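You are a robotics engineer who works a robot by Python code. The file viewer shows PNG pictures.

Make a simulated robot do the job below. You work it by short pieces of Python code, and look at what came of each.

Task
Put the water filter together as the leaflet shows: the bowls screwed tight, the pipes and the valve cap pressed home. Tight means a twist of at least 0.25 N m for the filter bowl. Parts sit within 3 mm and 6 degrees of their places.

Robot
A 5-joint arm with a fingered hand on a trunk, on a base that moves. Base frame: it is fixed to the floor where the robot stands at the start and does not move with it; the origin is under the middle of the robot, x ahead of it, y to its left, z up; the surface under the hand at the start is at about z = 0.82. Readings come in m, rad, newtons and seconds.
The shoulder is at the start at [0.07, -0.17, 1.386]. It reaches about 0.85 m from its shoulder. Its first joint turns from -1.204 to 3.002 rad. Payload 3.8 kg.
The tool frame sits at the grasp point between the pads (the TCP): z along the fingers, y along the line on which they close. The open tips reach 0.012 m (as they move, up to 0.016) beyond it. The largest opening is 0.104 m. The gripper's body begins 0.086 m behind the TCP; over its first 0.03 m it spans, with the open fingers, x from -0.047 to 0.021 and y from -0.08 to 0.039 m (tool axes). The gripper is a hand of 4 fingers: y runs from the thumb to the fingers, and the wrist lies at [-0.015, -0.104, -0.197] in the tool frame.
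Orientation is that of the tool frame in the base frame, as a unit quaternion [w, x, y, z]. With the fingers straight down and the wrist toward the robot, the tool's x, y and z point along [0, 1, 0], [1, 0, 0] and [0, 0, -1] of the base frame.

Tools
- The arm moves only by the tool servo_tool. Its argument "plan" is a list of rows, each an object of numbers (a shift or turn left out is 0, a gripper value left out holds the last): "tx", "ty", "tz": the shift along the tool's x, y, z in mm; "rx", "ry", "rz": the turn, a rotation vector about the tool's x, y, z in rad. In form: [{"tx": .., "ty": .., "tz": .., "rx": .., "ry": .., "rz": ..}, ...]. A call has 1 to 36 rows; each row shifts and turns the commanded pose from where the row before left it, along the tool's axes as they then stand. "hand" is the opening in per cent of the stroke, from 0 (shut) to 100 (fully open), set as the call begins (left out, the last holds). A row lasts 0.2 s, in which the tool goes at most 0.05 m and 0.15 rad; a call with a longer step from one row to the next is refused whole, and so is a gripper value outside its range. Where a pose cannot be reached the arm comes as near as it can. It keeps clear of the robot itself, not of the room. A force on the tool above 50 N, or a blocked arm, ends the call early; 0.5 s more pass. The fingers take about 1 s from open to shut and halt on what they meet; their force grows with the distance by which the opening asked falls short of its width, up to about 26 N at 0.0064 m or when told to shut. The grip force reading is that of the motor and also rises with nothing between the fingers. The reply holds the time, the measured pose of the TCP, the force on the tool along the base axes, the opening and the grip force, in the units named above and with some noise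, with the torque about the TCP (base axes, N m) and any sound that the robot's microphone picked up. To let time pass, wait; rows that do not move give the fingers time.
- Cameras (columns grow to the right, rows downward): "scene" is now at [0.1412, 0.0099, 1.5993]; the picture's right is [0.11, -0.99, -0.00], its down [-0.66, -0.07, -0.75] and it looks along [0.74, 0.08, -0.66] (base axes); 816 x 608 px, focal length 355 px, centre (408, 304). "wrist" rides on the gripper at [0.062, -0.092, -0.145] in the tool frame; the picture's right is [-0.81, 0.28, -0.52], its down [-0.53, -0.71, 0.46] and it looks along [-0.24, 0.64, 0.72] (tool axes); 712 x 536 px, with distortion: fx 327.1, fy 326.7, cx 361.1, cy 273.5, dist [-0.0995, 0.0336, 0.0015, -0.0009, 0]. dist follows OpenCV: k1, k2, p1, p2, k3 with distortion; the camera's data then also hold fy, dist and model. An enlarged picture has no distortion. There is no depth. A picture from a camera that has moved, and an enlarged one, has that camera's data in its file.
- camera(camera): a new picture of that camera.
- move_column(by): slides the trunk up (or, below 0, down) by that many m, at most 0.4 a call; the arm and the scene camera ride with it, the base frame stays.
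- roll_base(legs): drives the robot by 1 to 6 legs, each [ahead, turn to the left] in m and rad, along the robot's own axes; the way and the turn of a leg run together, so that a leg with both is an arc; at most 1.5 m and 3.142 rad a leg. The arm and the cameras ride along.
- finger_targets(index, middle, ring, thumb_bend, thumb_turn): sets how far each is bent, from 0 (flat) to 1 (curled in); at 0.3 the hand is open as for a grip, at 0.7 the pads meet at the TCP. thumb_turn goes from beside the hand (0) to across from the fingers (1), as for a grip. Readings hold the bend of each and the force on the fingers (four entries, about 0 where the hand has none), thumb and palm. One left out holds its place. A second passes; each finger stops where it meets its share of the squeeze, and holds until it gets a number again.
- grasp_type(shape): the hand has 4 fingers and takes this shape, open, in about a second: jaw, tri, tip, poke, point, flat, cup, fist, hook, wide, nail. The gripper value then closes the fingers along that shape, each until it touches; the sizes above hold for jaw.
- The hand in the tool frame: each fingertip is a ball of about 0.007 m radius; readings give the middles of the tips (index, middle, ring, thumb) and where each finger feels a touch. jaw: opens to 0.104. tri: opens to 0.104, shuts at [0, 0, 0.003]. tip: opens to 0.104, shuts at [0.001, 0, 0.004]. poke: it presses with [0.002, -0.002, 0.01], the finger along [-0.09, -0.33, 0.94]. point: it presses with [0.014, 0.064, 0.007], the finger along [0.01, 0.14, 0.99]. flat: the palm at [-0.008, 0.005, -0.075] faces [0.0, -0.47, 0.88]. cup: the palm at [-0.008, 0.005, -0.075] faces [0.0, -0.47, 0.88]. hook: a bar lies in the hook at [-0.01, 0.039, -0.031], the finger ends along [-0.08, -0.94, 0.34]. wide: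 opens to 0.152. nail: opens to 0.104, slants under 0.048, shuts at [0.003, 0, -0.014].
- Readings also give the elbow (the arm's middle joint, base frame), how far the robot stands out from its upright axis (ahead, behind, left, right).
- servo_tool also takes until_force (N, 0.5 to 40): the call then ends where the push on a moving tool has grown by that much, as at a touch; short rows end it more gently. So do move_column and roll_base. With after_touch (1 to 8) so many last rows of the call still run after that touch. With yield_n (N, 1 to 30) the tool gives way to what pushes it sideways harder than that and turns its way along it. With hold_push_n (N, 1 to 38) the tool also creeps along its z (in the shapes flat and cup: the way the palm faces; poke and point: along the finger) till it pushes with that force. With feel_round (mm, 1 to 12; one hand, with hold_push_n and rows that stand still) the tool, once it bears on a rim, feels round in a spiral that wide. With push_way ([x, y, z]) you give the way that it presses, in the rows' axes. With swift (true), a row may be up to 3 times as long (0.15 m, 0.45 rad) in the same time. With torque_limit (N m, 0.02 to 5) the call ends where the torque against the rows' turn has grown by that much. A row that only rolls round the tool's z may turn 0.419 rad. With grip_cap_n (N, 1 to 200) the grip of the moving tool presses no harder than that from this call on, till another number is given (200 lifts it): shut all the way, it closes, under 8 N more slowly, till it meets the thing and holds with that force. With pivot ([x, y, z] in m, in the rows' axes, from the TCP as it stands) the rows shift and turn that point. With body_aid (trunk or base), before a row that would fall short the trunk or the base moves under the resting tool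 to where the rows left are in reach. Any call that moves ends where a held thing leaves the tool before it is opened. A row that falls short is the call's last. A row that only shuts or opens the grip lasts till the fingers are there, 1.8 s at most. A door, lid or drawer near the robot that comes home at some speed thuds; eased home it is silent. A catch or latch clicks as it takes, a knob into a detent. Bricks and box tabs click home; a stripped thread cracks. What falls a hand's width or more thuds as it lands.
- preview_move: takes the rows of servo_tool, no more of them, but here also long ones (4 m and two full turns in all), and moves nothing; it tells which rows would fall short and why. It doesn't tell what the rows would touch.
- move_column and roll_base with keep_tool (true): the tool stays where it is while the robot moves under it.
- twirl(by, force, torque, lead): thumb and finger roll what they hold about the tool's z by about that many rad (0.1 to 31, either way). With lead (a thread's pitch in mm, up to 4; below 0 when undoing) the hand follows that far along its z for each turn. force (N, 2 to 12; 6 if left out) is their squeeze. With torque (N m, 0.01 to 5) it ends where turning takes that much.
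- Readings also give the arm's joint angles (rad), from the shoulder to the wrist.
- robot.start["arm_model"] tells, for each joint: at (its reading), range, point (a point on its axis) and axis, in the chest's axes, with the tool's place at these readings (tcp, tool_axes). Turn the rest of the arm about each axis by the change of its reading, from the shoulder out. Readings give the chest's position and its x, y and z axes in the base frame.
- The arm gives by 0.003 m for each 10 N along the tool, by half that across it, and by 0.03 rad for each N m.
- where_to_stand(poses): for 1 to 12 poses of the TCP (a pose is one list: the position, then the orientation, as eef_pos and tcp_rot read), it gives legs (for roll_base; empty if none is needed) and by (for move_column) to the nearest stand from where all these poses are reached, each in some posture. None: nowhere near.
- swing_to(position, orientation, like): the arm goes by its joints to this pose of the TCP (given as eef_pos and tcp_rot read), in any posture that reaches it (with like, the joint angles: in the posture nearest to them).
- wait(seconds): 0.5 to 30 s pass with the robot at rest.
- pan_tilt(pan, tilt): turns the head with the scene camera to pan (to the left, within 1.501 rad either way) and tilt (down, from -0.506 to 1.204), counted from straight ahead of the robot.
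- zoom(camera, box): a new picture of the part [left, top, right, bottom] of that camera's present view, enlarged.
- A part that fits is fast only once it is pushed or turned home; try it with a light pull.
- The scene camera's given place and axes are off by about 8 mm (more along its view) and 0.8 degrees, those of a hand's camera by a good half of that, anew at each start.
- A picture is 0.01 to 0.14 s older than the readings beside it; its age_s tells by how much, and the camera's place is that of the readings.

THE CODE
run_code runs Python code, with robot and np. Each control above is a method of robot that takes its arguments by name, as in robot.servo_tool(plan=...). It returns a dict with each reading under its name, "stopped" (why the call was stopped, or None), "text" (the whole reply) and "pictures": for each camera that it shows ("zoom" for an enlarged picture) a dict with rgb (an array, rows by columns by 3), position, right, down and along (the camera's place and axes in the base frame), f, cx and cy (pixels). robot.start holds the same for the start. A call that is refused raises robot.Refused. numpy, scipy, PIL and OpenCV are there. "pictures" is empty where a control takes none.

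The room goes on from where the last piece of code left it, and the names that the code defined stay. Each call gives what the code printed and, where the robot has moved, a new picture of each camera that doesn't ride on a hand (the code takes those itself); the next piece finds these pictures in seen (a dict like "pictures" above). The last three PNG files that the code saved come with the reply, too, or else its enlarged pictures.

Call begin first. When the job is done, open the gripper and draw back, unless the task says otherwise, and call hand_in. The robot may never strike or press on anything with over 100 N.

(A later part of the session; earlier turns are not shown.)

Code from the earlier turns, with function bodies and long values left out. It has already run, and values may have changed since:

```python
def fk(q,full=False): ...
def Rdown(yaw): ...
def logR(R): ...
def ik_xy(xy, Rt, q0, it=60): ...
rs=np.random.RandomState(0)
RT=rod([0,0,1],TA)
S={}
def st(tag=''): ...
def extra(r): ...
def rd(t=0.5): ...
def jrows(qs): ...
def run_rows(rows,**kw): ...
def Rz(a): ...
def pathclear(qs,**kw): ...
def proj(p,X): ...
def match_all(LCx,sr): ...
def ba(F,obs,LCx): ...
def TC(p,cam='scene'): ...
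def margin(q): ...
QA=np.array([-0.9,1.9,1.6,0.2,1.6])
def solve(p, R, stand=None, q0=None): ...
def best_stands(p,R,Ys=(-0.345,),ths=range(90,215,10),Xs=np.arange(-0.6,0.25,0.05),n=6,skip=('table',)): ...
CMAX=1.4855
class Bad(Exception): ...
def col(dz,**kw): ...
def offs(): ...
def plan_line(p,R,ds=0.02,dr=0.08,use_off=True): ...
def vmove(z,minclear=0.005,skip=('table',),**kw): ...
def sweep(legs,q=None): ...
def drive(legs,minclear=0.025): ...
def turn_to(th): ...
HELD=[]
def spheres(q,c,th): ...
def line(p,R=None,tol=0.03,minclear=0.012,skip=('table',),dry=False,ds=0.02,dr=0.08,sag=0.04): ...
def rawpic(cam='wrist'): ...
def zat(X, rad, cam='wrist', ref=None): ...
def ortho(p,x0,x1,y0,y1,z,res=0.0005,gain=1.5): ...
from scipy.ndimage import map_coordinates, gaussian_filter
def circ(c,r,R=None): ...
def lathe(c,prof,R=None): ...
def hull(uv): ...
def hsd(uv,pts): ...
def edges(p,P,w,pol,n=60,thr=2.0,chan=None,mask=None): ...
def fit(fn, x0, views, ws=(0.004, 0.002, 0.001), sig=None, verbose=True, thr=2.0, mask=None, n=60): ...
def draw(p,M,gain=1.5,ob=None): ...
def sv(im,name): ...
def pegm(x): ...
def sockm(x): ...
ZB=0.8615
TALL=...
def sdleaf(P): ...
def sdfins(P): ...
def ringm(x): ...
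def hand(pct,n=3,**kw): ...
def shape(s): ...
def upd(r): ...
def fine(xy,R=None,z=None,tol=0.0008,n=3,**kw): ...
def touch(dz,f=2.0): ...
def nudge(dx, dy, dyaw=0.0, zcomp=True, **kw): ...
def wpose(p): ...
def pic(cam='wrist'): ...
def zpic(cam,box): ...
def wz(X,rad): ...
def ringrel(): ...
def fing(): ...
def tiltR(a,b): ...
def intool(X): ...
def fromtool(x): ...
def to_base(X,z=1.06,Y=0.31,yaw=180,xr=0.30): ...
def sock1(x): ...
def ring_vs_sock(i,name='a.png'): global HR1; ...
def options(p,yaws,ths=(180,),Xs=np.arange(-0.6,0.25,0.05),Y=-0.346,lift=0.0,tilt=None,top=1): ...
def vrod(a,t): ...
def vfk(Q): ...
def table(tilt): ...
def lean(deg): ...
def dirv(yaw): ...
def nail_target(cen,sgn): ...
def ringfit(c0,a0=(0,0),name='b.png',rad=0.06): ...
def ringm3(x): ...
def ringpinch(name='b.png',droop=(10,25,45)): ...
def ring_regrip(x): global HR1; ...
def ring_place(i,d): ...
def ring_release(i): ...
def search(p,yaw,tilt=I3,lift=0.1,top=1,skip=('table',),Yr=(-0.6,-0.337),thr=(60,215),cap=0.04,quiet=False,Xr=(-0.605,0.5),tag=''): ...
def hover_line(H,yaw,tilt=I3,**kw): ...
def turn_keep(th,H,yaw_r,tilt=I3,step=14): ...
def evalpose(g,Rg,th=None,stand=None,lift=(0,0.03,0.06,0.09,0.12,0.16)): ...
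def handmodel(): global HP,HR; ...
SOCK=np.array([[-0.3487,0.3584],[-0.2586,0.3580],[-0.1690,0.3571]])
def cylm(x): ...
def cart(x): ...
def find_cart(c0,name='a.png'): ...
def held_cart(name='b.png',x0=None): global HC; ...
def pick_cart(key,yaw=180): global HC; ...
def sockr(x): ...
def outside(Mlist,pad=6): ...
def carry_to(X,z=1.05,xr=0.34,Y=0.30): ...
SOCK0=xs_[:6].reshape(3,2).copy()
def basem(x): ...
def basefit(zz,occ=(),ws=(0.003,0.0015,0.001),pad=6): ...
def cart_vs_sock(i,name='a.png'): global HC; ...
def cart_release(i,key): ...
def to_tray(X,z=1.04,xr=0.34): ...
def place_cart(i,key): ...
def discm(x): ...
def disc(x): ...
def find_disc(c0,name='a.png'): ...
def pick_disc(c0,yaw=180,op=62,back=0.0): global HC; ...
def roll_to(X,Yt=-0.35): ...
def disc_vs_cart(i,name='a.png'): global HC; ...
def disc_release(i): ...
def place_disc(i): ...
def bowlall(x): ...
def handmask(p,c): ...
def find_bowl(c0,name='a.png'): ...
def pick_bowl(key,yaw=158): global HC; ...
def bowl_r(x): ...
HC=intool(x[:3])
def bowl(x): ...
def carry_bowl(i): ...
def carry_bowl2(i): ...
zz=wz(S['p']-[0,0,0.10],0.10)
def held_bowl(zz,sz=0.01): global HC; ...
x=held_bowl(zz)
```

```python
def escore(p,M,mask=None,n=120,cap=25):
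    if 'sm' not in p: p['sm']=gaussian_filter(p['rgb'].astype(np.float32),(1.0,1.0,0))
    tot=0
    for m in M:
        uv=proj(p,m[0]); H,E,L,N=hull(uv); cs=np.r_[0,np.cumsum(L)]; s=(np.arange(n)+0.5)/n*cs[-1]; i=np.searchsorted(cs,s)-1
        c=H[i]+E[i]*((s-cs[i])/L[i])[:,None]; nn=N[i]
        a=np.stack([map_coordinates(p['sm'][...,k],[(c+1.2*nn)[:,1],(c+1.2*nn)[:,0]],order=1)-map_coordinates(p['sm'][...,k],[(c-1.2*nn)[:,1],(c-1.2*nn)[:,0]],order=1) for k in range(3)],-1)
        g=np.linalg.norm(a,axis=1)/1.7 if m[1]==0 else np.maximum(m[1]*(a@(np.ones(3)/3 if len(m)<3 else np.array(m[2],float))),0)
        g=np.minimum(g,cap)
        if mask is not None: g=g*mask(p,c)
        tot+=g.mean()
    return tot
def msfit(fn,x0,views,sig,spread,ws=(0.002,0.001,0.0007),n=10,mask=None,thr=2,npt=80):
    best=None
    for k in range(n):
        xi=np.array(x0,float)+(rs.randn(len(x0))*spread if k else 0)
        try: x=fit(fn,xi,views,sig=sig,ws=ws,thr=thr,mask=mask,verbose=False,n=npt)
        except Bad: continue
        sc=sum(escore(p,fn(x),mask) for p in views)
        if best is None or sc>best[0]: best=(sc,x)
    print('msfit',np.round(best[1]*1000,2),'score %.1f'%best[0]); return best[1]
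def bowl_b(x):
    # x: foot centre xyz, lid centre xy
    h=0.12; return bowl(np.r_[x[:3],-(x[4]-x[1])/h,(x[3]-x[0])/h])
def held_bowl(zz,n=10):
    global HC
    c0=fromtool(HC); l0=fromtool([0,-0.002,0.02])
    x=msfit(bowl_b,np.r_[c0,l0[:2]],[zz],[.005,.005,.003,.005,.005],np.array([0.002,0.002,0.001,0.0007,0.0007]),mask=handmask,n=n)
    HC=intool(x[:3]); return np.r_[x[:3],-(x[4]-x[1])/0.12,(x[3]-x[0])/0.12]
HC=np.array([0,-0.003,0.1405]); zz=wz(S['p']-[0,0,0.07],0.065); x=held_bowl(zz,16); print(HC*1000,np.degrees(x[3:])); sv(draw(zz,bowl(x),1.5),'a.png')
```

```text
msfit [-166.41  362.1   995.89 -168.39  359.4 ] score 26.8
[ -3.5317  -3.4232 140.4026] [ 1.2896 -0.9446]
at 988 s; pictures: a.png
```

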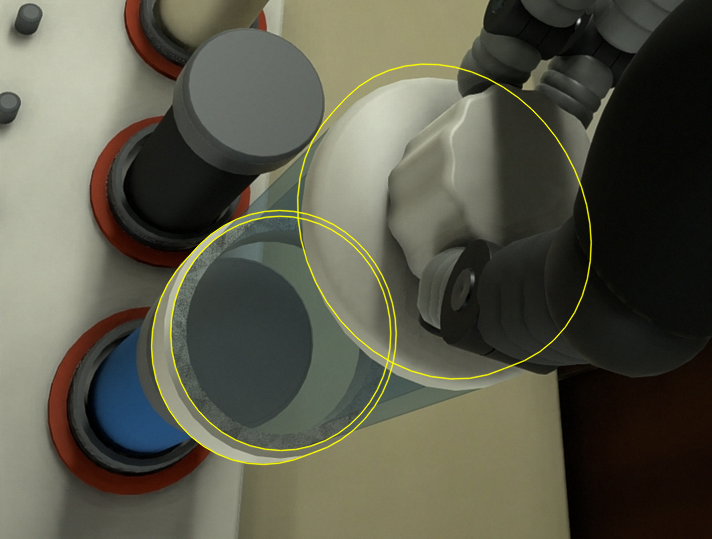

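```python
def footm(x): return [(lathe(x[:3],[(0.0354,0),(0.0354,0.0146)]),0),(circ(x[:3]+np.array([0,0,0.0146]),0.03355),1)]
def lidm(x): return [(lathe(x[:3],[(0.0331,0.115),(0.0331,0.1226),(0.0311,0.1246)]),0)]
HL=np.array([0,-0.004,0.1403])
def held_bowl(zz,n=10):
    global HC,HL
    f=msfit(footm,fromtool(HC),[zz],[.005,.005,.001],np.array([0.002,0.002,0.0005]),mask=handmask,n=n)
    l=msfit(lidm,np.r_[fromtool(HL)[:2],f[2]],[zz],[.005,.005,.001],np.array([0.002,0.002,0.0003]),mask=handmask,n=n)
    HC=intool(f);HL=intool(l); print('HC',HC*1000,'lid-foot',(l-f)*1000); return f,l
def bowl_vs_sock(i,name='a.png'):
    rd(); zz=wz(S['p']-[0,0.015,0.10],0.09); f,l=held_bowl(zz)
    occ=[(np.vstack([footm(f)[0][0],lidm(l)[0][0]]),)]+[(lathe([*SOCK[k],ZB],[(0.027,0.012),(0.027,0.114)]),) for k in range(3)]
    b=basefit(zz,occ,pad=4); t=np.r_[SOCK0[i],ZB]+b
    sv(draw(zz,footm(f)+lidm(l)+basem(b),1.5),name); print('sock-foot',(t-f)*1000); return t-f
d=bowl_vs_sock(2); TALL.pop('s2'); nudge(d[0],d[1]); d=bowl_vs_sock(2)
```

```text
msfit [-166.71  361.4   995.13] score 24.6
msfit [-166.42  360.59  995.01] score 10.0
HC [ -2.7665  -3.4078 141.1635] lid-foot [ 0.2844 -0.8085 -0.1182]
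fit [ 1.04 -2.08 -0.02] n 264 med 0.14 mm inl 0.93
sock-foot [  -3.0382   -5.7683 -133.6496]
msfit [-170.54  356.83  994.26] score 24.0
msfit [-170.18  356.27  994.03] score 10.8
HC [ -2.7723  -3.2843 141.8282] lid-foot [ 0.3645 -0.5646 -0.2294]
fit [ 0.76 -0.78 -0.02] n 262 med 0.19 mm inl 0.89
sock-foot [   0.5105    0.0982 -132.7782]
at 991 s; pictures: scene, a.png
```

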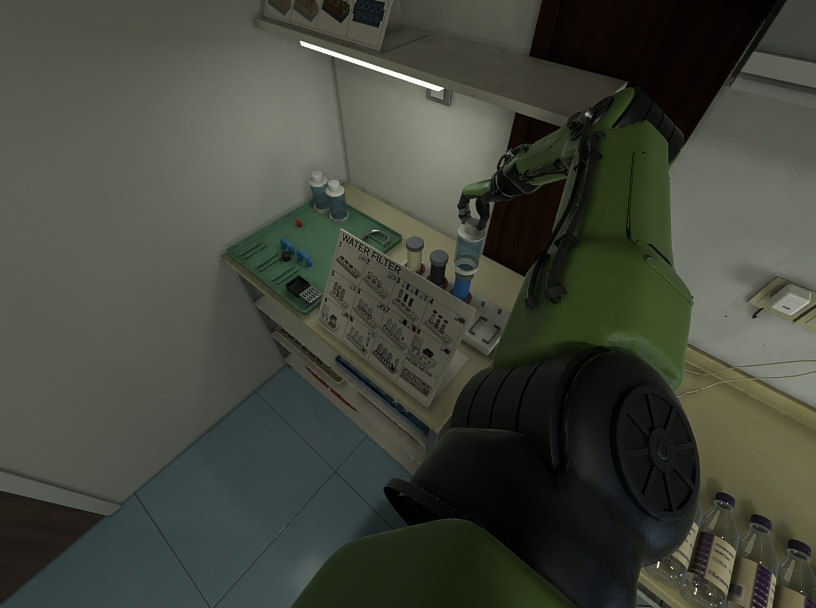

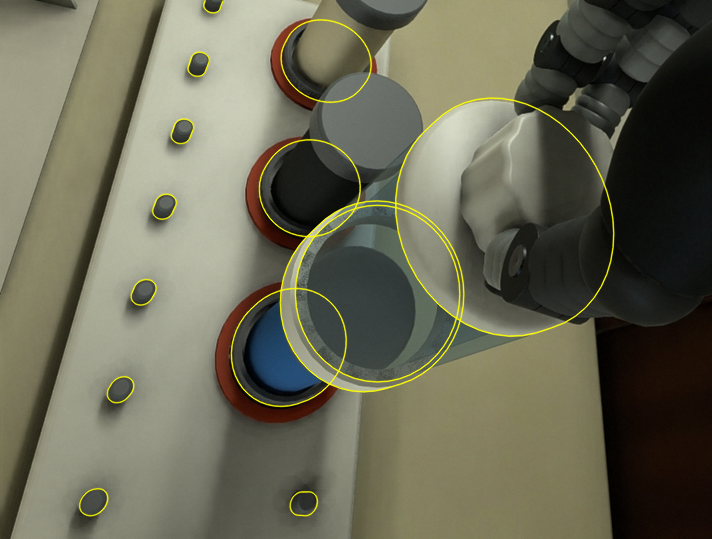

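```python
touch(-d[2]-0.022,2.5); st()
if not S['r']['stopped']:
    d=bowl_vs_sock(2)
    if np.hypot(*d[:2])>0.0005: nudge(d[0],d[1])
    touch(0.022,3); st(); fing(); d=bowl_vs_sock(2,'b.png')
```

```text
p [-173.9  354.6 1026.2] yaw 158.1 tilt 0.1 F [0.3, 0.7, -0.7] T [0.01, -0.04, 0.02] open 0.0316 gf 13.9 | chest [ 0.239 -0.343  1.374] th -179.0 q [-1.02  1.8   0.98  0.35  2.13] 
msfit [-170.05  356.18  884.26] score 23.5
msfit [-169.89  355.01  883.86] score 12.7
HC [ -3.3063  -3.0331 141.9283] lid-foot [ 0.1643 -1.167  -0.4031]
fit [ 1.68 -1.7  -0.07] n 187 med 0.11 mm inl 0.97
sock-foot [  0.9472  -0.1729 -22.828 ]
 p [-172.9  354.1 1015.2] yaw 157.9 tilt 0.0 F [2.8, 0.7, -2.9] T [-0.01, -0.05, 0.0] open 0.0323 gf 13.8 | chest [ 0.24  -0.344  1.365] th -179.0 q [-1.02  1.79  0.98  0.35  2.13] STOP:the force on the tool changed by as much as was asked; the commanded pose is now the measured one
  touch [[0.0062, 0.0164, 0.0042], [-0.0082, 0.0191, 0.003], None, [-0.0015, -0.0196, 0.0025]] ff [5.5, 9.0, 0.1, 0.0, 11.1, 0.1] tips [[7.6, 20.1, 3.6], [-9.0, 23.4, 2.5], [-25.4, -3.7, -66.7], [-1.5, -25.0, 3.1]]
msfit [-169.23  355.16  873.07] score 22.9
msfit [-169.05  354.73  872.95] score 12.3
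HC [ -2.3519  -3.098  141.9303] lid-foot [ 0.1819 -0.4258 -0.1181]
fit [ 1.54 -1.51 -0.05] n 166 med 0.25 mm inl 0.84
sock-foot [ -0.0188   1.0429 -11.6224]
at 1002 s; pictures: scene, a.png, b.png
```

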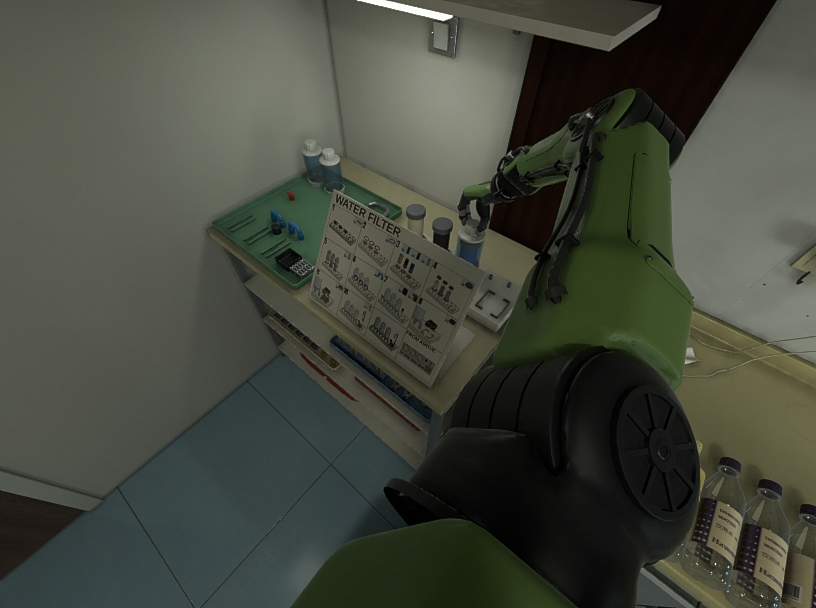

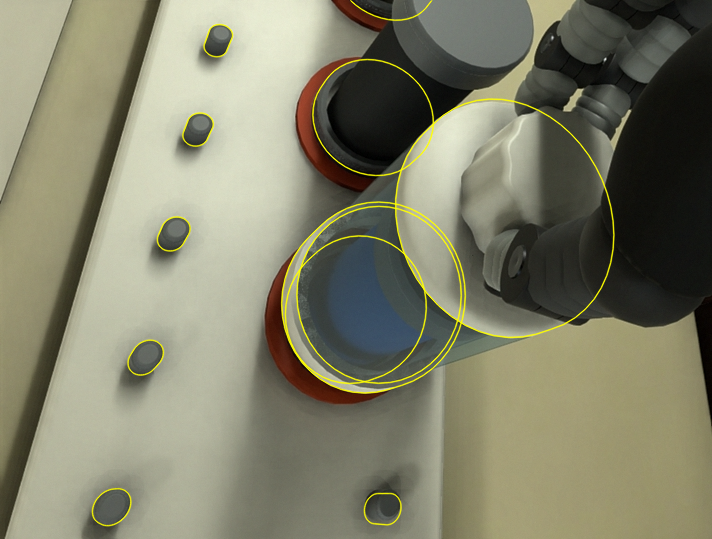

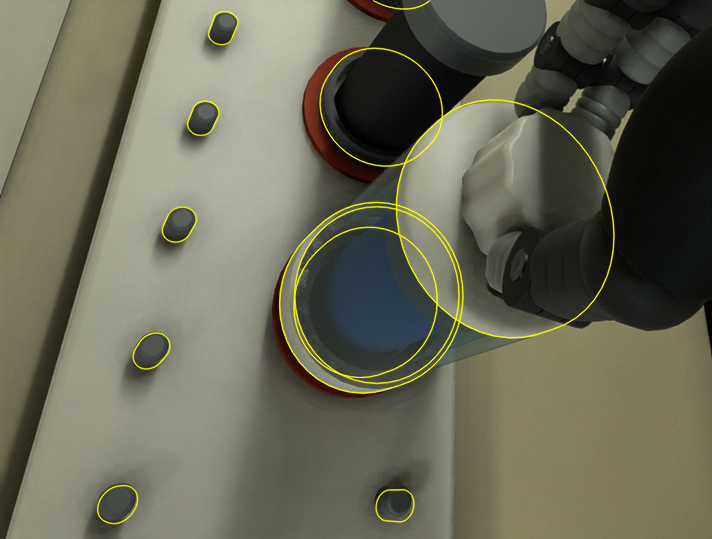

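```python
hand(48,5); HELD[:]=[]; st(); col(0.035); shape('tip'); hand(48,5)
def bowl_state(i,name='a.png',z0=0.010):
    rd(); zz=wz([SOCK[i,0],SOCK[i,1]-0.015,0.935],0.09)
    f=msfit(footm,np.r_[SOCK[i],ZB+z0],[zz],[.003,.003,.005],np.array([0.001,0.001,0.002]),mask=handmask,n=8)
    l=msfit(lidm,np.r_[SOCK[i],ZB+z0],[zz],[.003,.003,.005],np.array([0.001,0.001,0.002]),mask=handmask,n=8)
    occ=[(np.vstack([footm(f)[0][0],lidm(l)[0][0]]),)]+[(lathe([*SOCK[k],ZB],[(0.027,0.012),(0.027,0.114)]),) for k in range(3)]
    b=basefit(zz,occ,pad=4); t=np.r_[SOCK0[i],ZB]+b
    print('foot-sock',(f-t)*1000,'lid-sock',(l-t)*1000); sv(draw(zz,footm(f)+lidm(l),1.5),name); return f,l,t
f,l,t=bowl_state(2)
```

```text
p [-172.7  354.3 1015.2] yaw 157.9 tilt 0.2 F [0.34, 0.21, 0.0] T [-0.03, 0.0, 0.02] open 0.0501 gf 0.0 | chest [ 0.24  -0.344  1.365] th -179.0 q [-1.02  1.79  0.98  0.34  2.13] 
msfit [-169.31  355.25  870.8 ] score 21.0
msfit [-169.32  355.28  871.46] score 13.9
fit [ 1.35 -2.43 -0.04] n 193 med 0.12 mm inl 0.96
foot-sock [ 0.1198 -0.0223  9.3333] lid-sock [ 0.1134  0.0037 10.0008]
at 1009 s; pictures: scene, a.png
```

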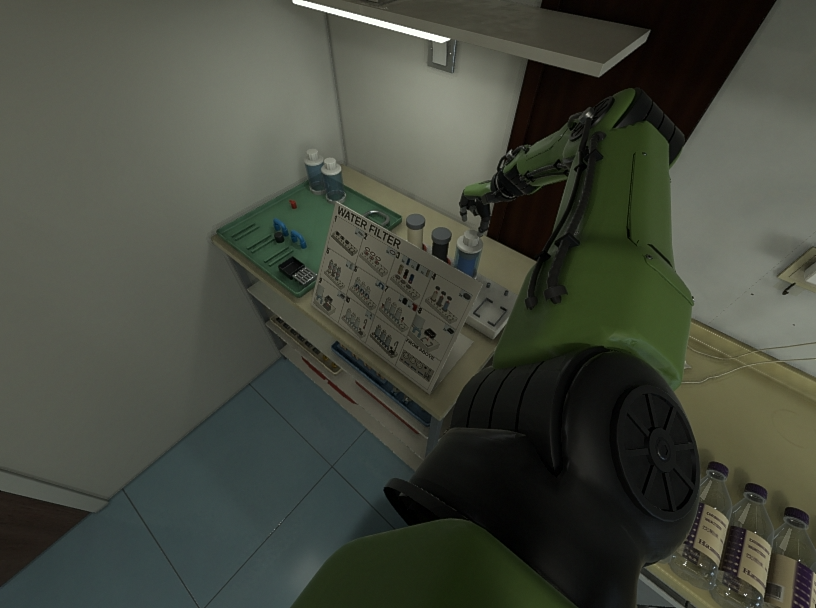

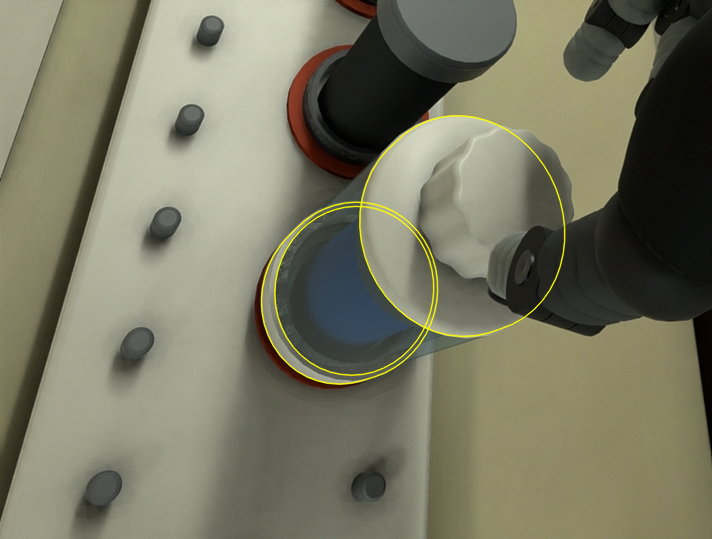

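```python
d=l[:2]-fromtool([0,-0.0005,0.004])[:2]; print(d); nudge(*d); touch(S['p'][2]-1.0105,3); st(); fing()
r=upd(robot.twirl(by=1.5,force=6,torque=0.3)); print(r['text'])
zz=wz([*SOCK[2],0.97],0.08); sv(draw(zz,[],1.5),'a.png')
```

```text
[0.003  0.0014]
 p [-171.7  355.8 1011.9] yaw 157.9 tilt 0.2 F [-0.2, 0.4, -0.1] T [0.02, 0.01, -0.02] open 0.0495 gf 0.1 | chest [ 0.239 -0.343  1.36 ] th -179.0 q [-1.02  1.79  0.98  0.35  2.12] 
  touch None ff [0.0, 0.0, 0.1, 0.0, 0.0, 0.1] tips [[0.0, 32.4, 3.4], [-9.3, -4.0, -48.1], [-25.3, -6.5, -55.3], [0.7, -31.4, 3.2]]
time_s: 1024.4
eef_pos: [1.1914, -0.0384, 1.0116]
tcp_rot: [0.0, 0.608, 0.794, 0.0]
ft_force: [0.2, 0.0, -0.6]
mean force: [1.14, 0.42, 0.04]
torque: [0.03, 0.01, -0.01]
opening: 0.0381
gripper_force: 0.1
shape: tip
bend: [0.54, 0.95, 0.98, 0.58, 1.0]
finger forces: [0.0, 0.0, 0.1, 0.0, 0.1, 0.0]
fingertips: [[0.0093, 0.0284, 0.0036], [-0.0096, -0.0026, -0.0515], [-0.0256, -0.0064, -0.0585], [-0.0105, -0.0275, 0.0033]]
joint angles: [-1.016, 1.787, 0.0, 0.981, 0.0, 0.349, 2.119]
elbow: [0.8649, -0.0339, 1.3761]
trunk travel left (down, up): [-0.814, 0.126]
robot x, y, heading: [0.4427, 0.2674, 0.667]
stands out: [0.452, 0.272, 0.309, 0.761]
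chest position: [0.4419, 0.2692, 1.3603]
chest axes: [[0.786, 0.6182, 0.0], [-0.6182, 0.786, 0.0004], [0.0002, -0.0003, 1.0]]
head pan, tilt: [-0.902, 0.901]
fingers rolled: 1.501
strokes: 4
at 1024 s; pictures: scene, a.png
```

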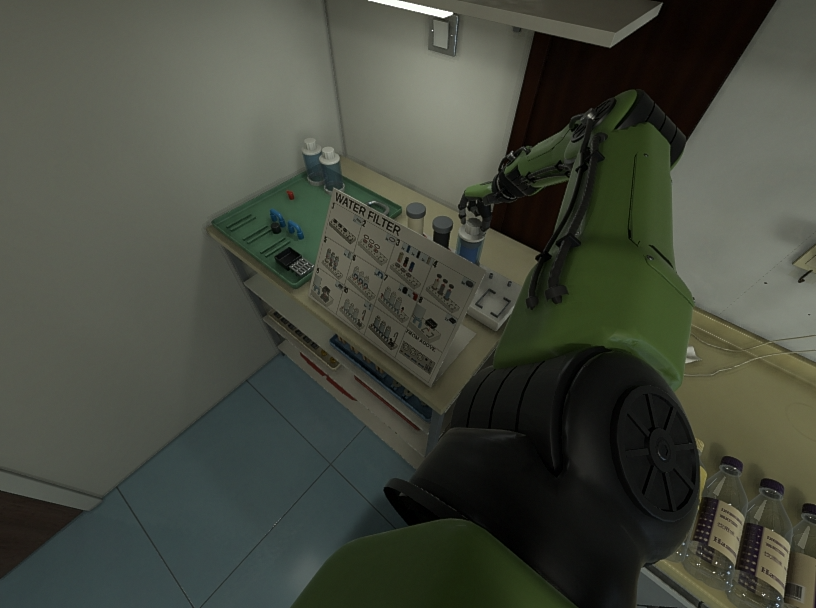

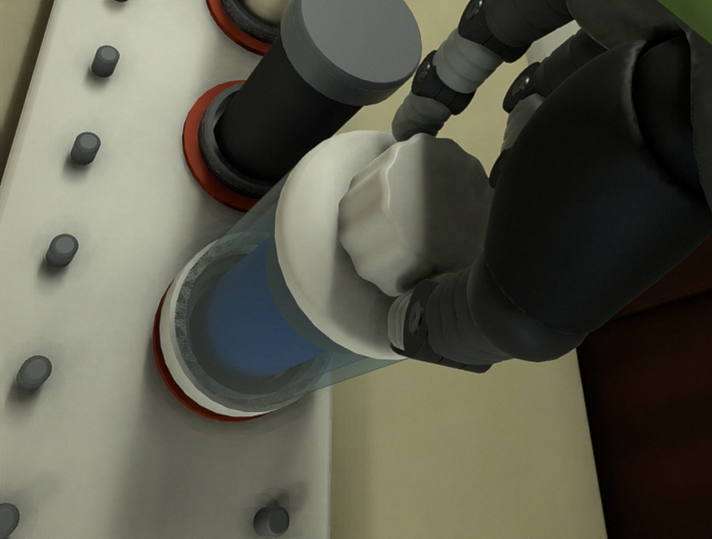

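```python
f,l,t=bowl_state(2,z0=0.009)
def tw(**kw):
    r=upd(robot.twirl(**kw)); print({k:r[k] for k in r if k in ('stopped','fingers rolled','strokes','torque','mean force','opening','time_s')},extra(r),[k for k in r if k not in robot.start and k not in ('mean force','touch')]); return r
r=tw(by=3.0,force=6,torque=0.3); f,l,t=bowl_state(2,z0=0.008)
```

```text
msfit [-170.34  355.38  872.22] score 23.3
msfit [-170.32  355.53  871.86] score 12.3
fit [ 0.11 -1.7  -0.06] n 192 med 0.13 mm inl 0.97
foot-sock [ 0.3369 -0.6258 10.7743] lid-sock [ 0.3539 -0.4774 10.4156]
{'stopped': None, 'time_s': 1040.0, 'mean force': [1.17, 0.21, -0.04], 'torque': [0.0, -0.01, 0.02], 'opening': 0.033, 'fingers rolled': 3.019, 'strokes': 6} [] ['fingers rolled', 'strokes']
msfit [-168.22  355.17  871.07] score 23.0
msfit [-169.54  356.3   867.65] score 12.5
fit [ 2.05 -1.74 -0.05] n 195 med 0.20 mm inl 0.92
foot-sock [ 0.5199 -0.8032  9.6207] lid-sock [-0.8014  0.3273  6.1953]
at 1041 s; pictures: scene, a.png
```

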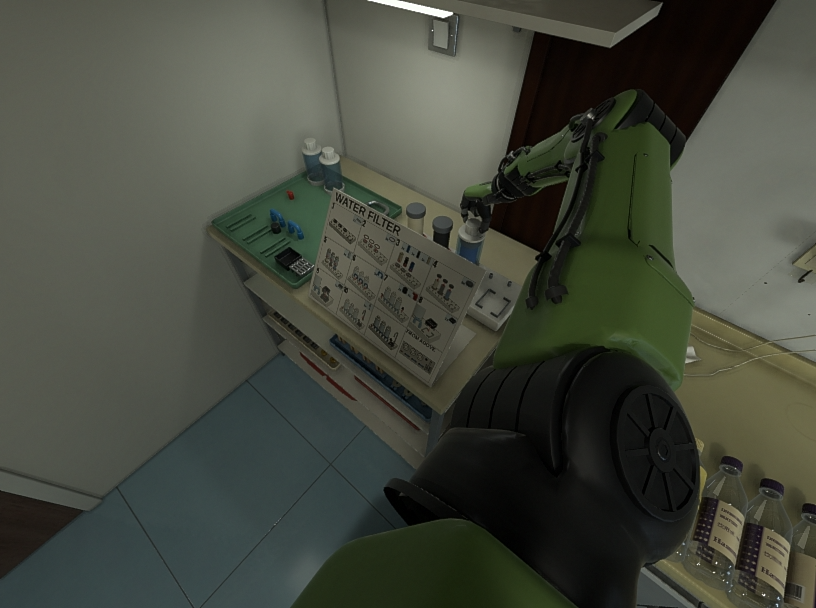

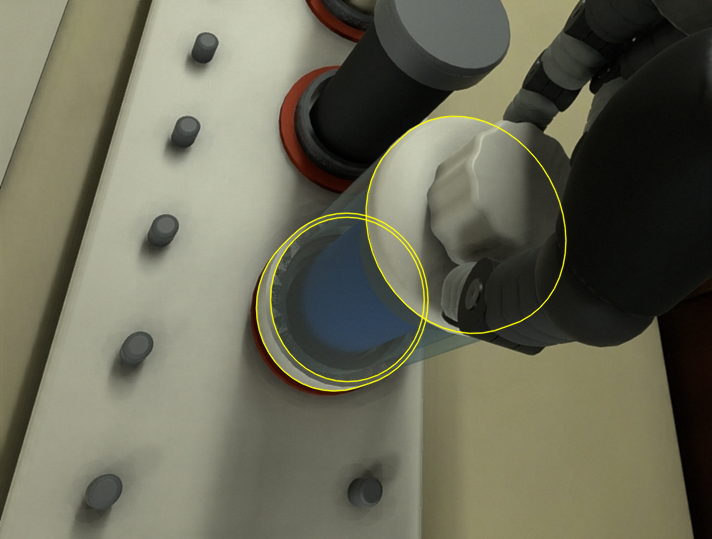

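```python
def bowl_h(i,name='a.png'):
    rd(); zz=wz([SOCK[i,0],SOCK[i,1]-0.015,0.935],0.09)
    occ=[(lathe([*SOCK[k],ZB],[(0.037,0.004),(0.035,0.135)] if k in BOWLS else [(0.027,0.012),(0.027,0.114)]),) for k in range(3)]
    b=basefit(zz,occ,pad=4); t=np.r_[SOCK0[i],ZB]+b
    hs=np.arange(0.001,0.014,0.0002)
    sl=[escore(zz,lidm(t+[0,0,h]),handmask) for h in hs]; sf=[escore(zz,footm(t+[0,0,h]),handmask) for h in hs]
    hl,hf=hs[np.argmax(sl)],hs[np.argmax(sf)]; print('height by lid %.1f (%.1f) by foot %.1f (%.1f)'%(hl*1000,max(sl),hf*1000,max(sf)))
    sv(draw(zz,lidm(t+[0,0,hl]),1.5),name); return t,hl
BOWLS={2}
t,h=bowl_h(2)
r=tw(by=4.0,force=6,torque=0.3); t,h=bowl_h(2,'b.png')
```

```text
fit [ 2.05 -1.75 -0.06] n 201 med 0.20 mm inl 0.90
height by lid 7.2 (12.8) by foot 7.4 (21.3)
{'stopped': None, 'time_s': 1057.9, 'mean force': [0.97, 0.13, 0.45], 'torque': [0.01, 0.01, 0.03], 'opening': 0.0373, 'fingers rolled': 3.962, 'strokes': 7} [] ['fingers rolled', 'strokes']
fit [ 2.04 -1.73 -0.05] n 200 med 0.20 mm inl 0.88
height by lid 5.2 (13.2) by foot 5.0 (21.4)
at 1059 s; pictures: scene, a.png, b.png
```

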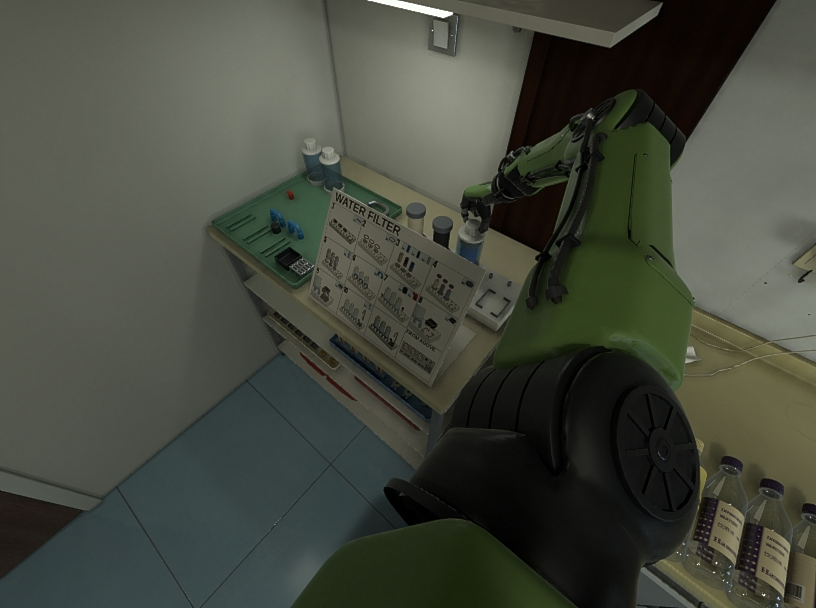

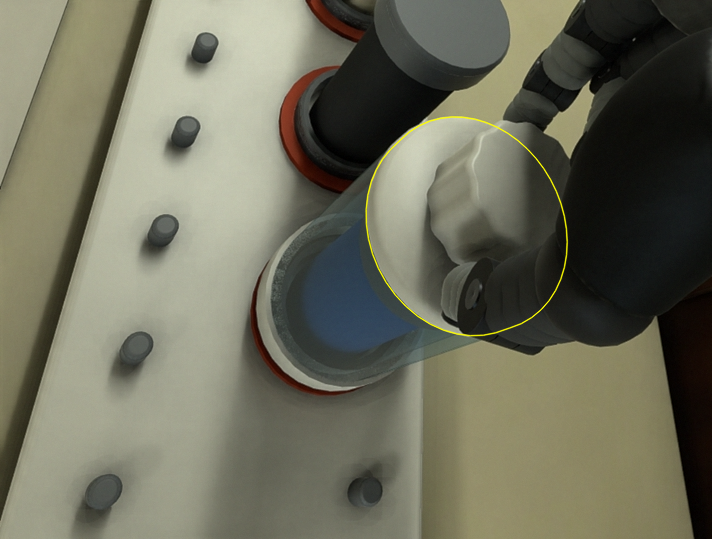

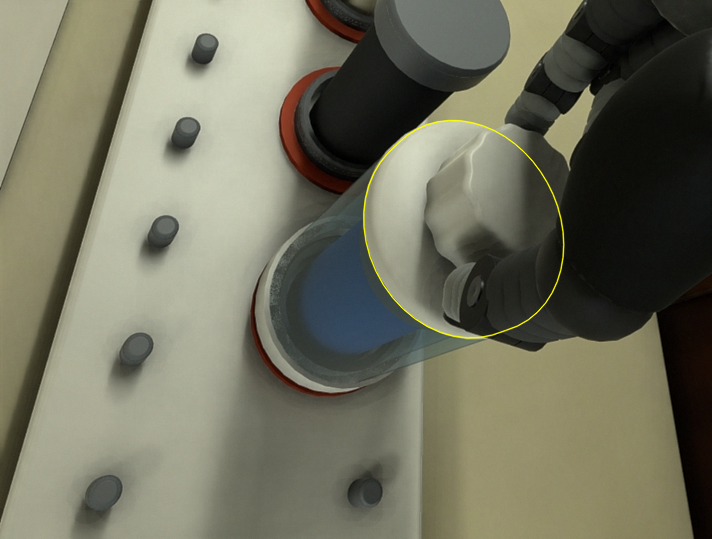

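```python
col(-0.003); r=tw(by=4.0,force=8,torque=0.33); print(r['text']); t,h=bowl_h(2,'b.png')
```

```text
{'stopped': None, 'time_s': 1075.8, 'mean force': [0.62, -0.18, 0.16], 'torque': [0.02, 0.0, -0.01], 'opening': 0.036, 'fingers rolled': 4.014, 'strokes': 7} [] ['fingers rolled', 'strokes']
time_s: 1075.8
eef_pos: [1.1908, -0.0389, 1.0085]
tcp_rot: [-0.001, 0.608, 0.794, 0.001]
ft_force: [0.7, -1.1, -0.6]
mean force: [0.62, -0.18, 0.16]
torque: [0.02, 0.0, -0.01]
opening: 0.036
gripper_force: 0.1
shape: tip
bend: [0.54, 0.95, 0.97, 0.61, 1.0]
finger forces: [0.1, 0.0, 0.1, 0.1, 0.0, 0.0]
fingertips: [[0.0095, 0.0269, 0.0039], [-0.0081, -0.0024, -0.051], [-0.0248, -0.0059, -0.0592], [-0.01, -0.0264, 0.0026]]
joint angles: [-1.016, 1.787, 0.0, 0.983, 0.0, 0.346, 2.121]
elbow: [0.8679, -0.0307, 1.3716]
trunk travel left (down, up): [-0.811, 0.129]
robot x, y, heading: [0.4427, 0.2674, 0.667]
stands out: [0.453, 0.272, 0.309, 0.76]
chest position: [0.4409, 0.2692, 1.3581]
chest axes: [[0.7859, 0.6184, 0.0001], [-0.6184, 0.7859, 0.0002], [0.0001, -0.0002, 1.0]]
head pan, tilt: [-0.902, 0.901]
fingers rolled: 4.014
strokes: 7
fit [ 1.32 -0.98 -0.05] n 188 med 0.19 mm inl 0.89
height by lid 2.8 (13.1) by foot 2.8 (21.8)
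at 1076 s; pictures: scene, b.png
```

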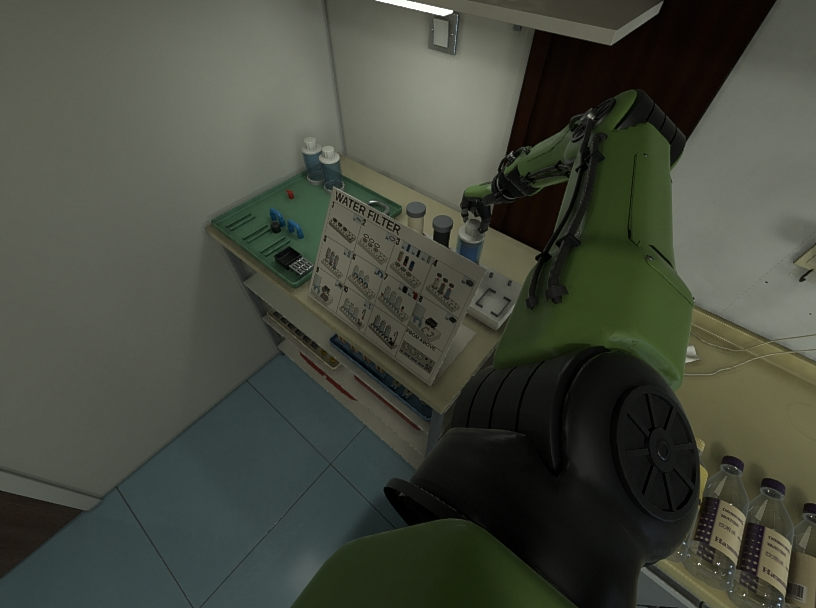

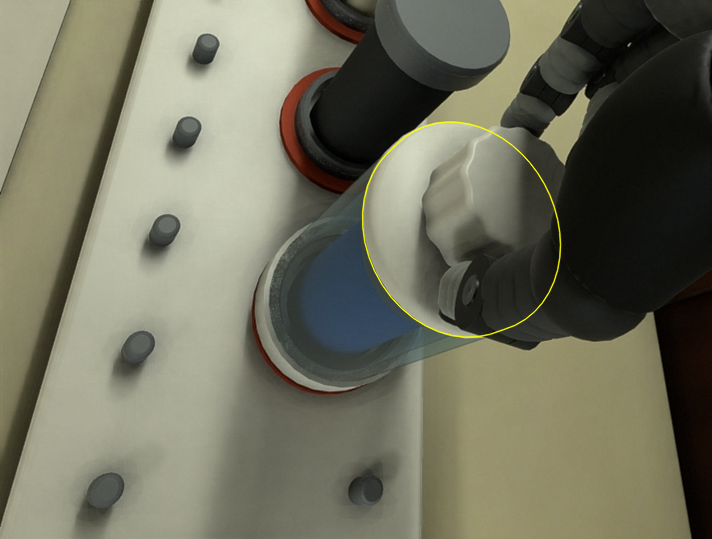

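```python
r=tw(by=2.0,force=8,torque=0.33); t,h=bowl_h(2,'b.png')
```

```text
{'stopped': 'it turns too hard, or the strokes slip, at about 0.06 N m', 'time_s': 1118.3, 'torque': [-0.05, -0.03, 0.02], 'opening': 0.0561, 'fingers rolled': 1.745, 'strokes': 4} [] ['fingers rolled', 'strokes']
fit [ 1.74 -2.16 -0.09] n 190 med 0.18 mm inl 0.89
height by lid 1.6 (9.9) by foot 1.6 (20.5)
at 1119 s; pictures: scene, b.png
```

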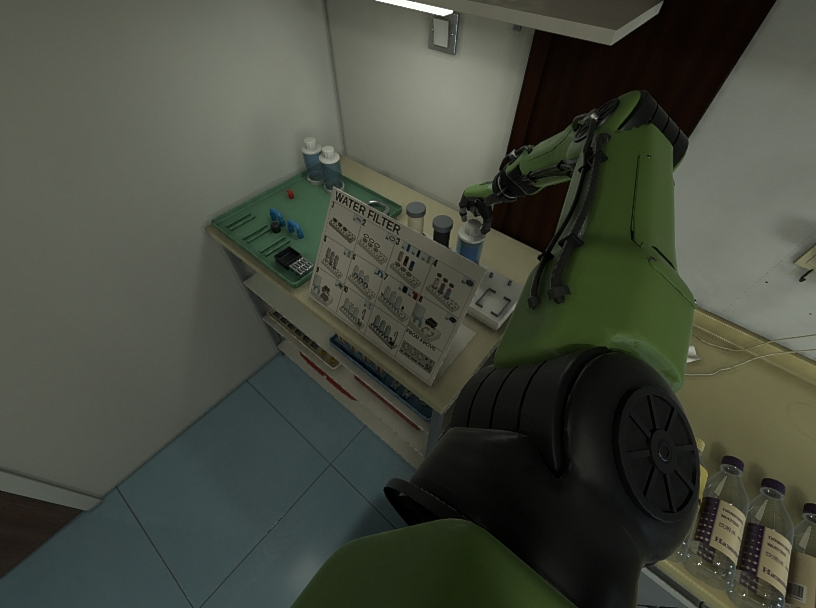

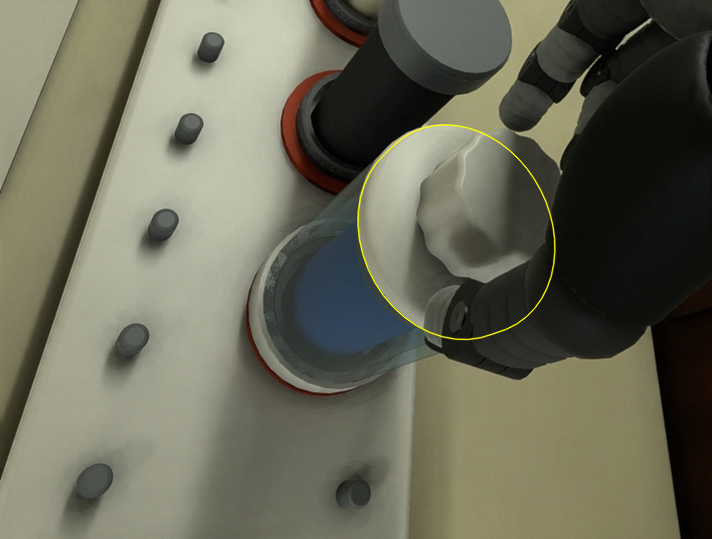

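```python
st()
def ik_soft(p,Rt,q0,wt=0.02,it=40):
    # chest frame: position and yaw exact, tilt as small as it can be
    q=np.array(q0,float)
    for k in range(it):
        pp,R,pts,axs=fk(q,True); w=logR(Rt@R.T); W=np.array([wt,wt,0.5])
        e=np.r_[p-pp,W*w]; J=np.vstack([np.cross(axs,pp-pts).T,W[:,None]*axs.T])
        dq=np.linalg.solve(J.T@J+1e-8*np.eye(5),J.T@e); q=q+dq
        if np.abs(dq).max()<1e-7: break
    pp,R=fk(q); return q,np.linalg.norm(pp-p),np.degrees(np.arccos(np.clip(-R[2,2],-1,1)))
for xr,yr,y0 in [(0.41,-0.70,-22),(0.3,-0.70,-22),(0.2,-0.70,-30),(0.3,-0.70,-35),(0.41,-0.58,0),(0.41,-0.58,-20)]:
    s=ik_xy((xr,yr),Rdown(np.radians(y0)),QA)
    if s is None: print(xr,yr,y0,None); continue
    p=np.array([xr,yr,s[1]]); out=[]
    for dy in (10,5,-5,-10):
        q,e,tl=ik_soft(p,Rdown(np.radians(y0+dy)),s[0],wt=0.005); out.append((dy,round(e*1000,2),round(tl,2),round(margin(q),2)))
    print(xr,yr,y0,round(s[2],3),out)
```

```text
p [-169.5  352.8 1009.4] yaw 160.4 tilt 0.2 F [0.09, 0.52, -0.06] T [-0.02, 0.0, 0.01] open 0.0561 gf 0.1 | chest [ 0.241 -0.343  1.358] th -179.0 q [-1.    1.78  0.98  0.37  2.08] 
0.41 -0.7 -22 0.088 [(10, np.float64(0.02), np.float64(6.2), 0.15), (5, np.float64(0.01), np.float64(3.13), 0.15), (-5, np.float64(0.01), np.float64(3.15), 0.12), (-10, np.float64(0.02), np.float64(6.3), 0.1)]
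0.3 -0.7 -22 0.101 [(10, np.float64(0.02), np.float64(4.4), 0.27), (5, np.float64(0.01), np.float64(2.15), 0.24), (-5, np.float64(0.01), np.float64(2.1), 0.16), (-10, np.float64(0.02), np.float64(4.21), 0.12)]
0.2 -0.7 -30 0.093 [(10, np.float64(0.01), np.float64(3.04), 0.32), (5, np.float64(0.0), np.float64(1.34), 0.3), (-5, np.float64(0.0), np.float64(0.93), 0.23), (-10, np.float64(0.0), np.float64(1.41), 0.2)]
0.3 -0.7 -35 0.092 [(10, np.float64(0.01), np.float64(2.95), 0.25), (5, np.float64(0.01), np.float64(1.47), 0.2), (-5, np.float64(0.01), np.float64(1.78), 0.09), (-10, np.float64(0.03), np.float64(4.08), 0.04)]
0.41 -0.58 0 0.109 [(10, np.float64(0.03), np.float64(5.63), 0.21), (5, np.float64(0.02), np.float64(2.88), 0.22), (-5, np.float64(0.02), np.float64(2.98), 0.23), (-10, np.float64(0.03), np.float64(6.02), 0.22)]
0.41 -0.58 -20 0.096 [(10, np.float64(0.03), np.float64(5.06), 0.11), (5, np.float64(0.01), np.float64(2.54), 0.13), (-5, np.float64(0.02), np.float64(2.4), 0.17), (-10, np.float64(0.02), np.float64(4.23), 0.18)]
at 1119 s; pictures: none, as the robot has not moved
```

```python
ys=list(range(-15,-70,-5)); print(ys)
for xr in (0.1,0.15,0.2,0.25,0.3):
    q=QA; row=[]
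    for y in ys:
        s=ik_xy((xr,-0.70),Rdown(np.radians(y)),q)
        if s is None or margin(s[0])<0.02: row.append('   --    ')
        else: q=s[0]; row.append('%4.0f/%3.0f '%(s[1]*1000,s[2]*1000))
    print(xr,' '.join(row))
```

```text
[-15, -20, -25, -30, -35, -40, -45, -50, -55, -60, -65]
0.1 -505/103  -517/102  -528/ 96  -538/ 87  -547/ 77  -555/ 68  -562/ 59  -566/ 51  -567/ 44  -564/ 38  -554/ 35 
0.15 -493/107  -504/108  -513/100  -521/ 90  -527/ 80  -532/ 71  -534/ 63  -534/ 56  -530/ 50  -523/ 47  -513/ 46 
0.2 -474/108  -483/110  -490/102  -496/ 93  -500/ 84  -502/ 76  -502/ 68  -499/ 63  -495/ 59  -489/ 56     --    
0.25 -448/105  -455/106  -461/102  -466/ 95  -469/ 88  -470/ 81  -470/ 75  -468/ 70     --        --        --    
0.3 -417/100  -424/101  -430/100  -434/ 97  -437/ 92  -440/ 86  -442/ 81     --        --        --        --
at 1119 s; pictures: none, as the robot has not moved
```

```python
TALL['s2']=(tuple(SOCK[2]),0.034,0.99); KNOB={2:None}
col(0.045); shape('tri'); hand(50,4)
def goto_tighten(i):
    line((S['c'][0]-0.32,0.345,1.052),165); roll_to(SOCK[i,0]+0.265)
    line((*SOCK[i],1.045),165,minclear=0.008); st()
    t,h=bowl_h(i); nudge(*(t[:2]-fromtool([0,-0.002,0.004])[:2]))
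    return t,h
t,h=goto_tighten(2)
th0=np.degrees(S['th'])%360
print(line((S['p'][0],S['p'][1],1.03),th0-30,dry=True))
```

```text
p [-168.9  357.1 1045.5] yaw 164.7 tilt 0.2 F [-0.6, -0.3, 0.4] T [-0.01, 0.01, 0.01] open 0.0515 gf 0.1 | chest [ 0.099 -0.345  1.484] th -179.3 q [-0.92  1.42  0.96  0.44  1.64] 
fit [ 1.74 -1.47 -0.03] n 197 med 0.08 mm inl 0.97
height by lid 2.0 (15.0) by foot 2.8 (22.2)
((0.028, 'tall', 4), np.float64(1.4834), np.float64(1.4851751357495055), array([-0.9447,  1.42  ,  1.0612,  0.2006,  1.8448]))
at 1135 s; pictures: scene, a.png
```

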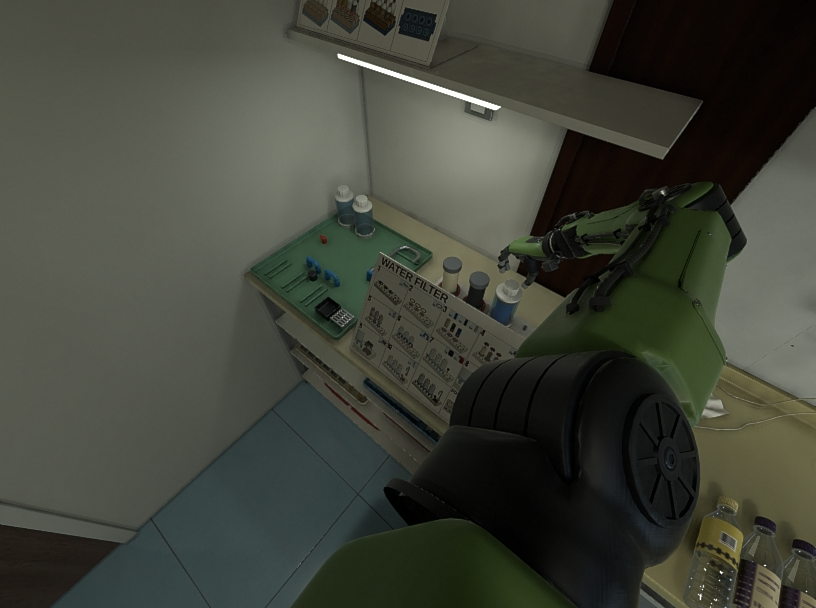

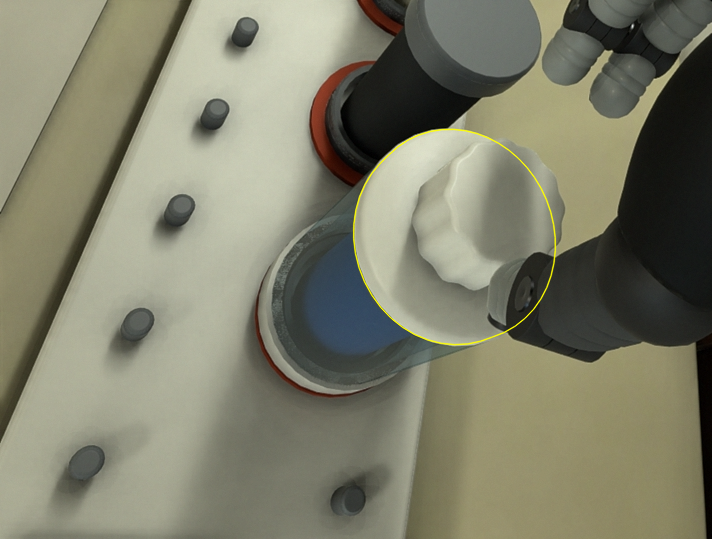

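```python
def tq(n=6):
    Tz=[];Fs=[]
    for k in range(n): r=rd(); Tz.append(r['torque'][2]);Fs.append(RT.T@np.array(r['mean force']))
    return np.mean(Tz),np.mean(Fs,0)
PIV=np.array([0,-0.002,0.004])
def yaw_path(dyaw,step=1.0):
    q=S['q'].copy(); p0,Ra=fk(q); piv=p0+Ra@PIV; y0=np.arctan2(Ra[1,1],Ra[0,1]); n=int(np.ceil(abs(dyaw)/step)); qs=[q]; mt=0
    for k in range(1,n+1):
        Rt=Rdown(y0+np.radians(dyaw)*k/n); q,e,tl=ik_soft(piv-Rt@PIV,Rt,q,wt=0.02); qs.append(q); mt=max(mt,tl)
        if margin(q)<0.015: raise Bad('joint limit')
    return qs,mt
line((S['p'][0],S['p'][1],1.03),th0-30); t,h=bowl_h(2); nudge(*(t[:2]-fromtool(PIV)[:2])); touch(S['p'][2]-1.0045,3); st()
qs,mt=yaw_path(-17); print('max tilt',mt,qs[-1],pathclear(qs,skip=('table','tall')))
hand(0,8,grip_cap_n=200); st(); fing(); print(tq())
```

```text
fit [ 1.03 -1.19 -0.02] n 199 med 0.19 mm inl 0.88
height by lid 2.0 (13.9) by foot 2.2 (20.1)
 p [-172.9  357.9 1005.3] yaw 150.8 tilt 0.1 F [0.4, -1.0, 0.1] T [-0.01, 0.0, 0.03] open 0.0515 gf 0.1 | chest [ 0.099 -0.345  1.459] th -179.3 q [-0.95  1.42  1.06  0.2   1.84] 
max tilt 3.446310276196791 [-1.1182  1.5535  1.1447  0.0233  2.2843] (0.0734, 'leaf', 28)
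 p [-172.   357.3 1005.2] yaw 150.8 tilt 0.1 F [-0.55, 0.24, -0.04] T [0.0, 0.0, 0.01] open 0.0296 gf 26.5 | chest [ 0.099 -0.346  1.459] th -179.3 q [-0.94  1.42  1.06  0.2   1.84] 
  touch [[0.0072, 0.018, 0.0036], [-0.0064, 0.0183, 0.0039], None, [0.0003, -0.0193, 0.0031]] ff [11.4, 12.2, 0.0, 0.0, 24.6, 0.1] tips [[7.6, 21.9, 4.0], [-9.0, 22.2, 3.9], [-25.3, -4.7, -65.8], [0.0, -24.5, 2.8]]
(np.float64(-0.030000000000000002), array([ 0.6093, -1.1049, -0.0567]))
at 1148 s; pictures: scene, a.png
```

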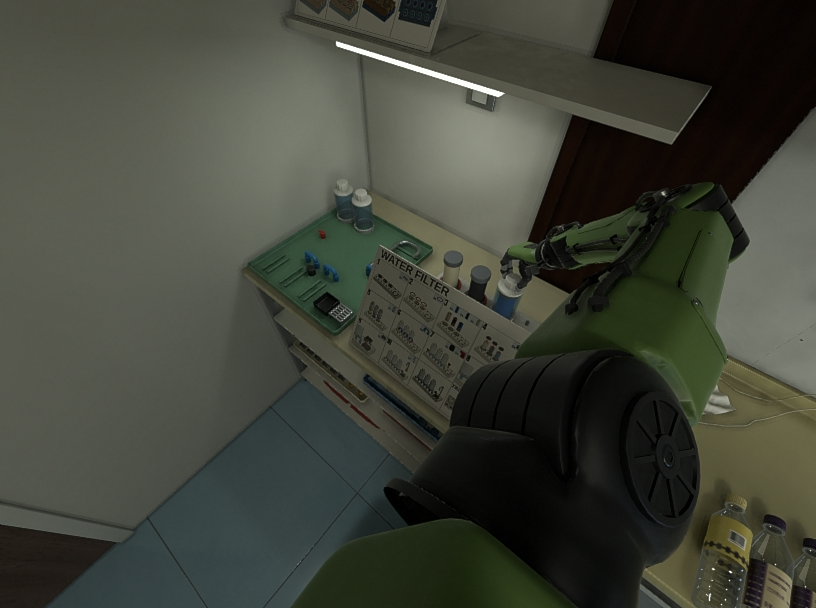

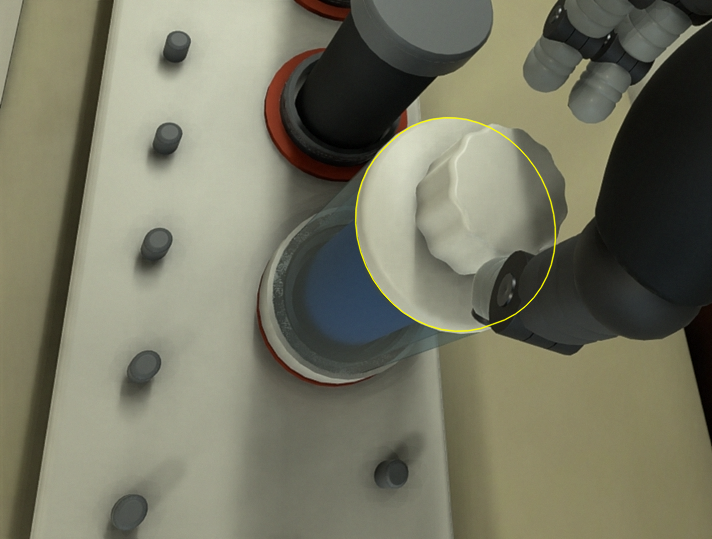

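```python
def yaw_step(dyaw,**kw):
    q=S['q'].copy(); p0,Ra=fk(q); piv=p0+Ra@PIV; n=int(np.ceil(abs(dyaw)/1.0)); qs=[q]
    for k in range(1,n+1):
        Rt=Rz(np.radians(dyaw)*k/n)@Ra; s=ik_xy((piv-Rt@PIV)[:2],Rt,qs[-1])
        if s is None or margin(s[0])<0.015: raise Bad('limit')
        qs.append(s[0])
    dz=s[1]-p0[2]; col(-dz/2); r=run_rows(jrows(qs),**kw); stp=r['stopped']; col(-dz/2); return stp
def tighten(total=18,goal=0.33,step=3):
    for k in range(int(total/step)):
        stp=yaw_step(-step,torque_limit=0.25); Tz,F=tq(4); print('yaw %.1f Tz %.3f'%(np.degrees(S['yaw']),Tz),np.round(F,1),stp,extra(S['r']))
        if Tz>goal: return True
    return False
tighten(15)
zz=wz([*SOCK[2],0.97],0.08); sv(draw(zz,[],1.5),'a.png')
```

```text
yaw 147.9 Tz 0.055 [-1.2 -2.3  0.7] None []
yaw 145.6 Tz 0.285 [-0.8 -2.9  0.5] None []
yaw 142.5 Tz 0.427 [-1.  -2.4 -0.1] None []
at 1160 s; pictures: scene, a.png
```

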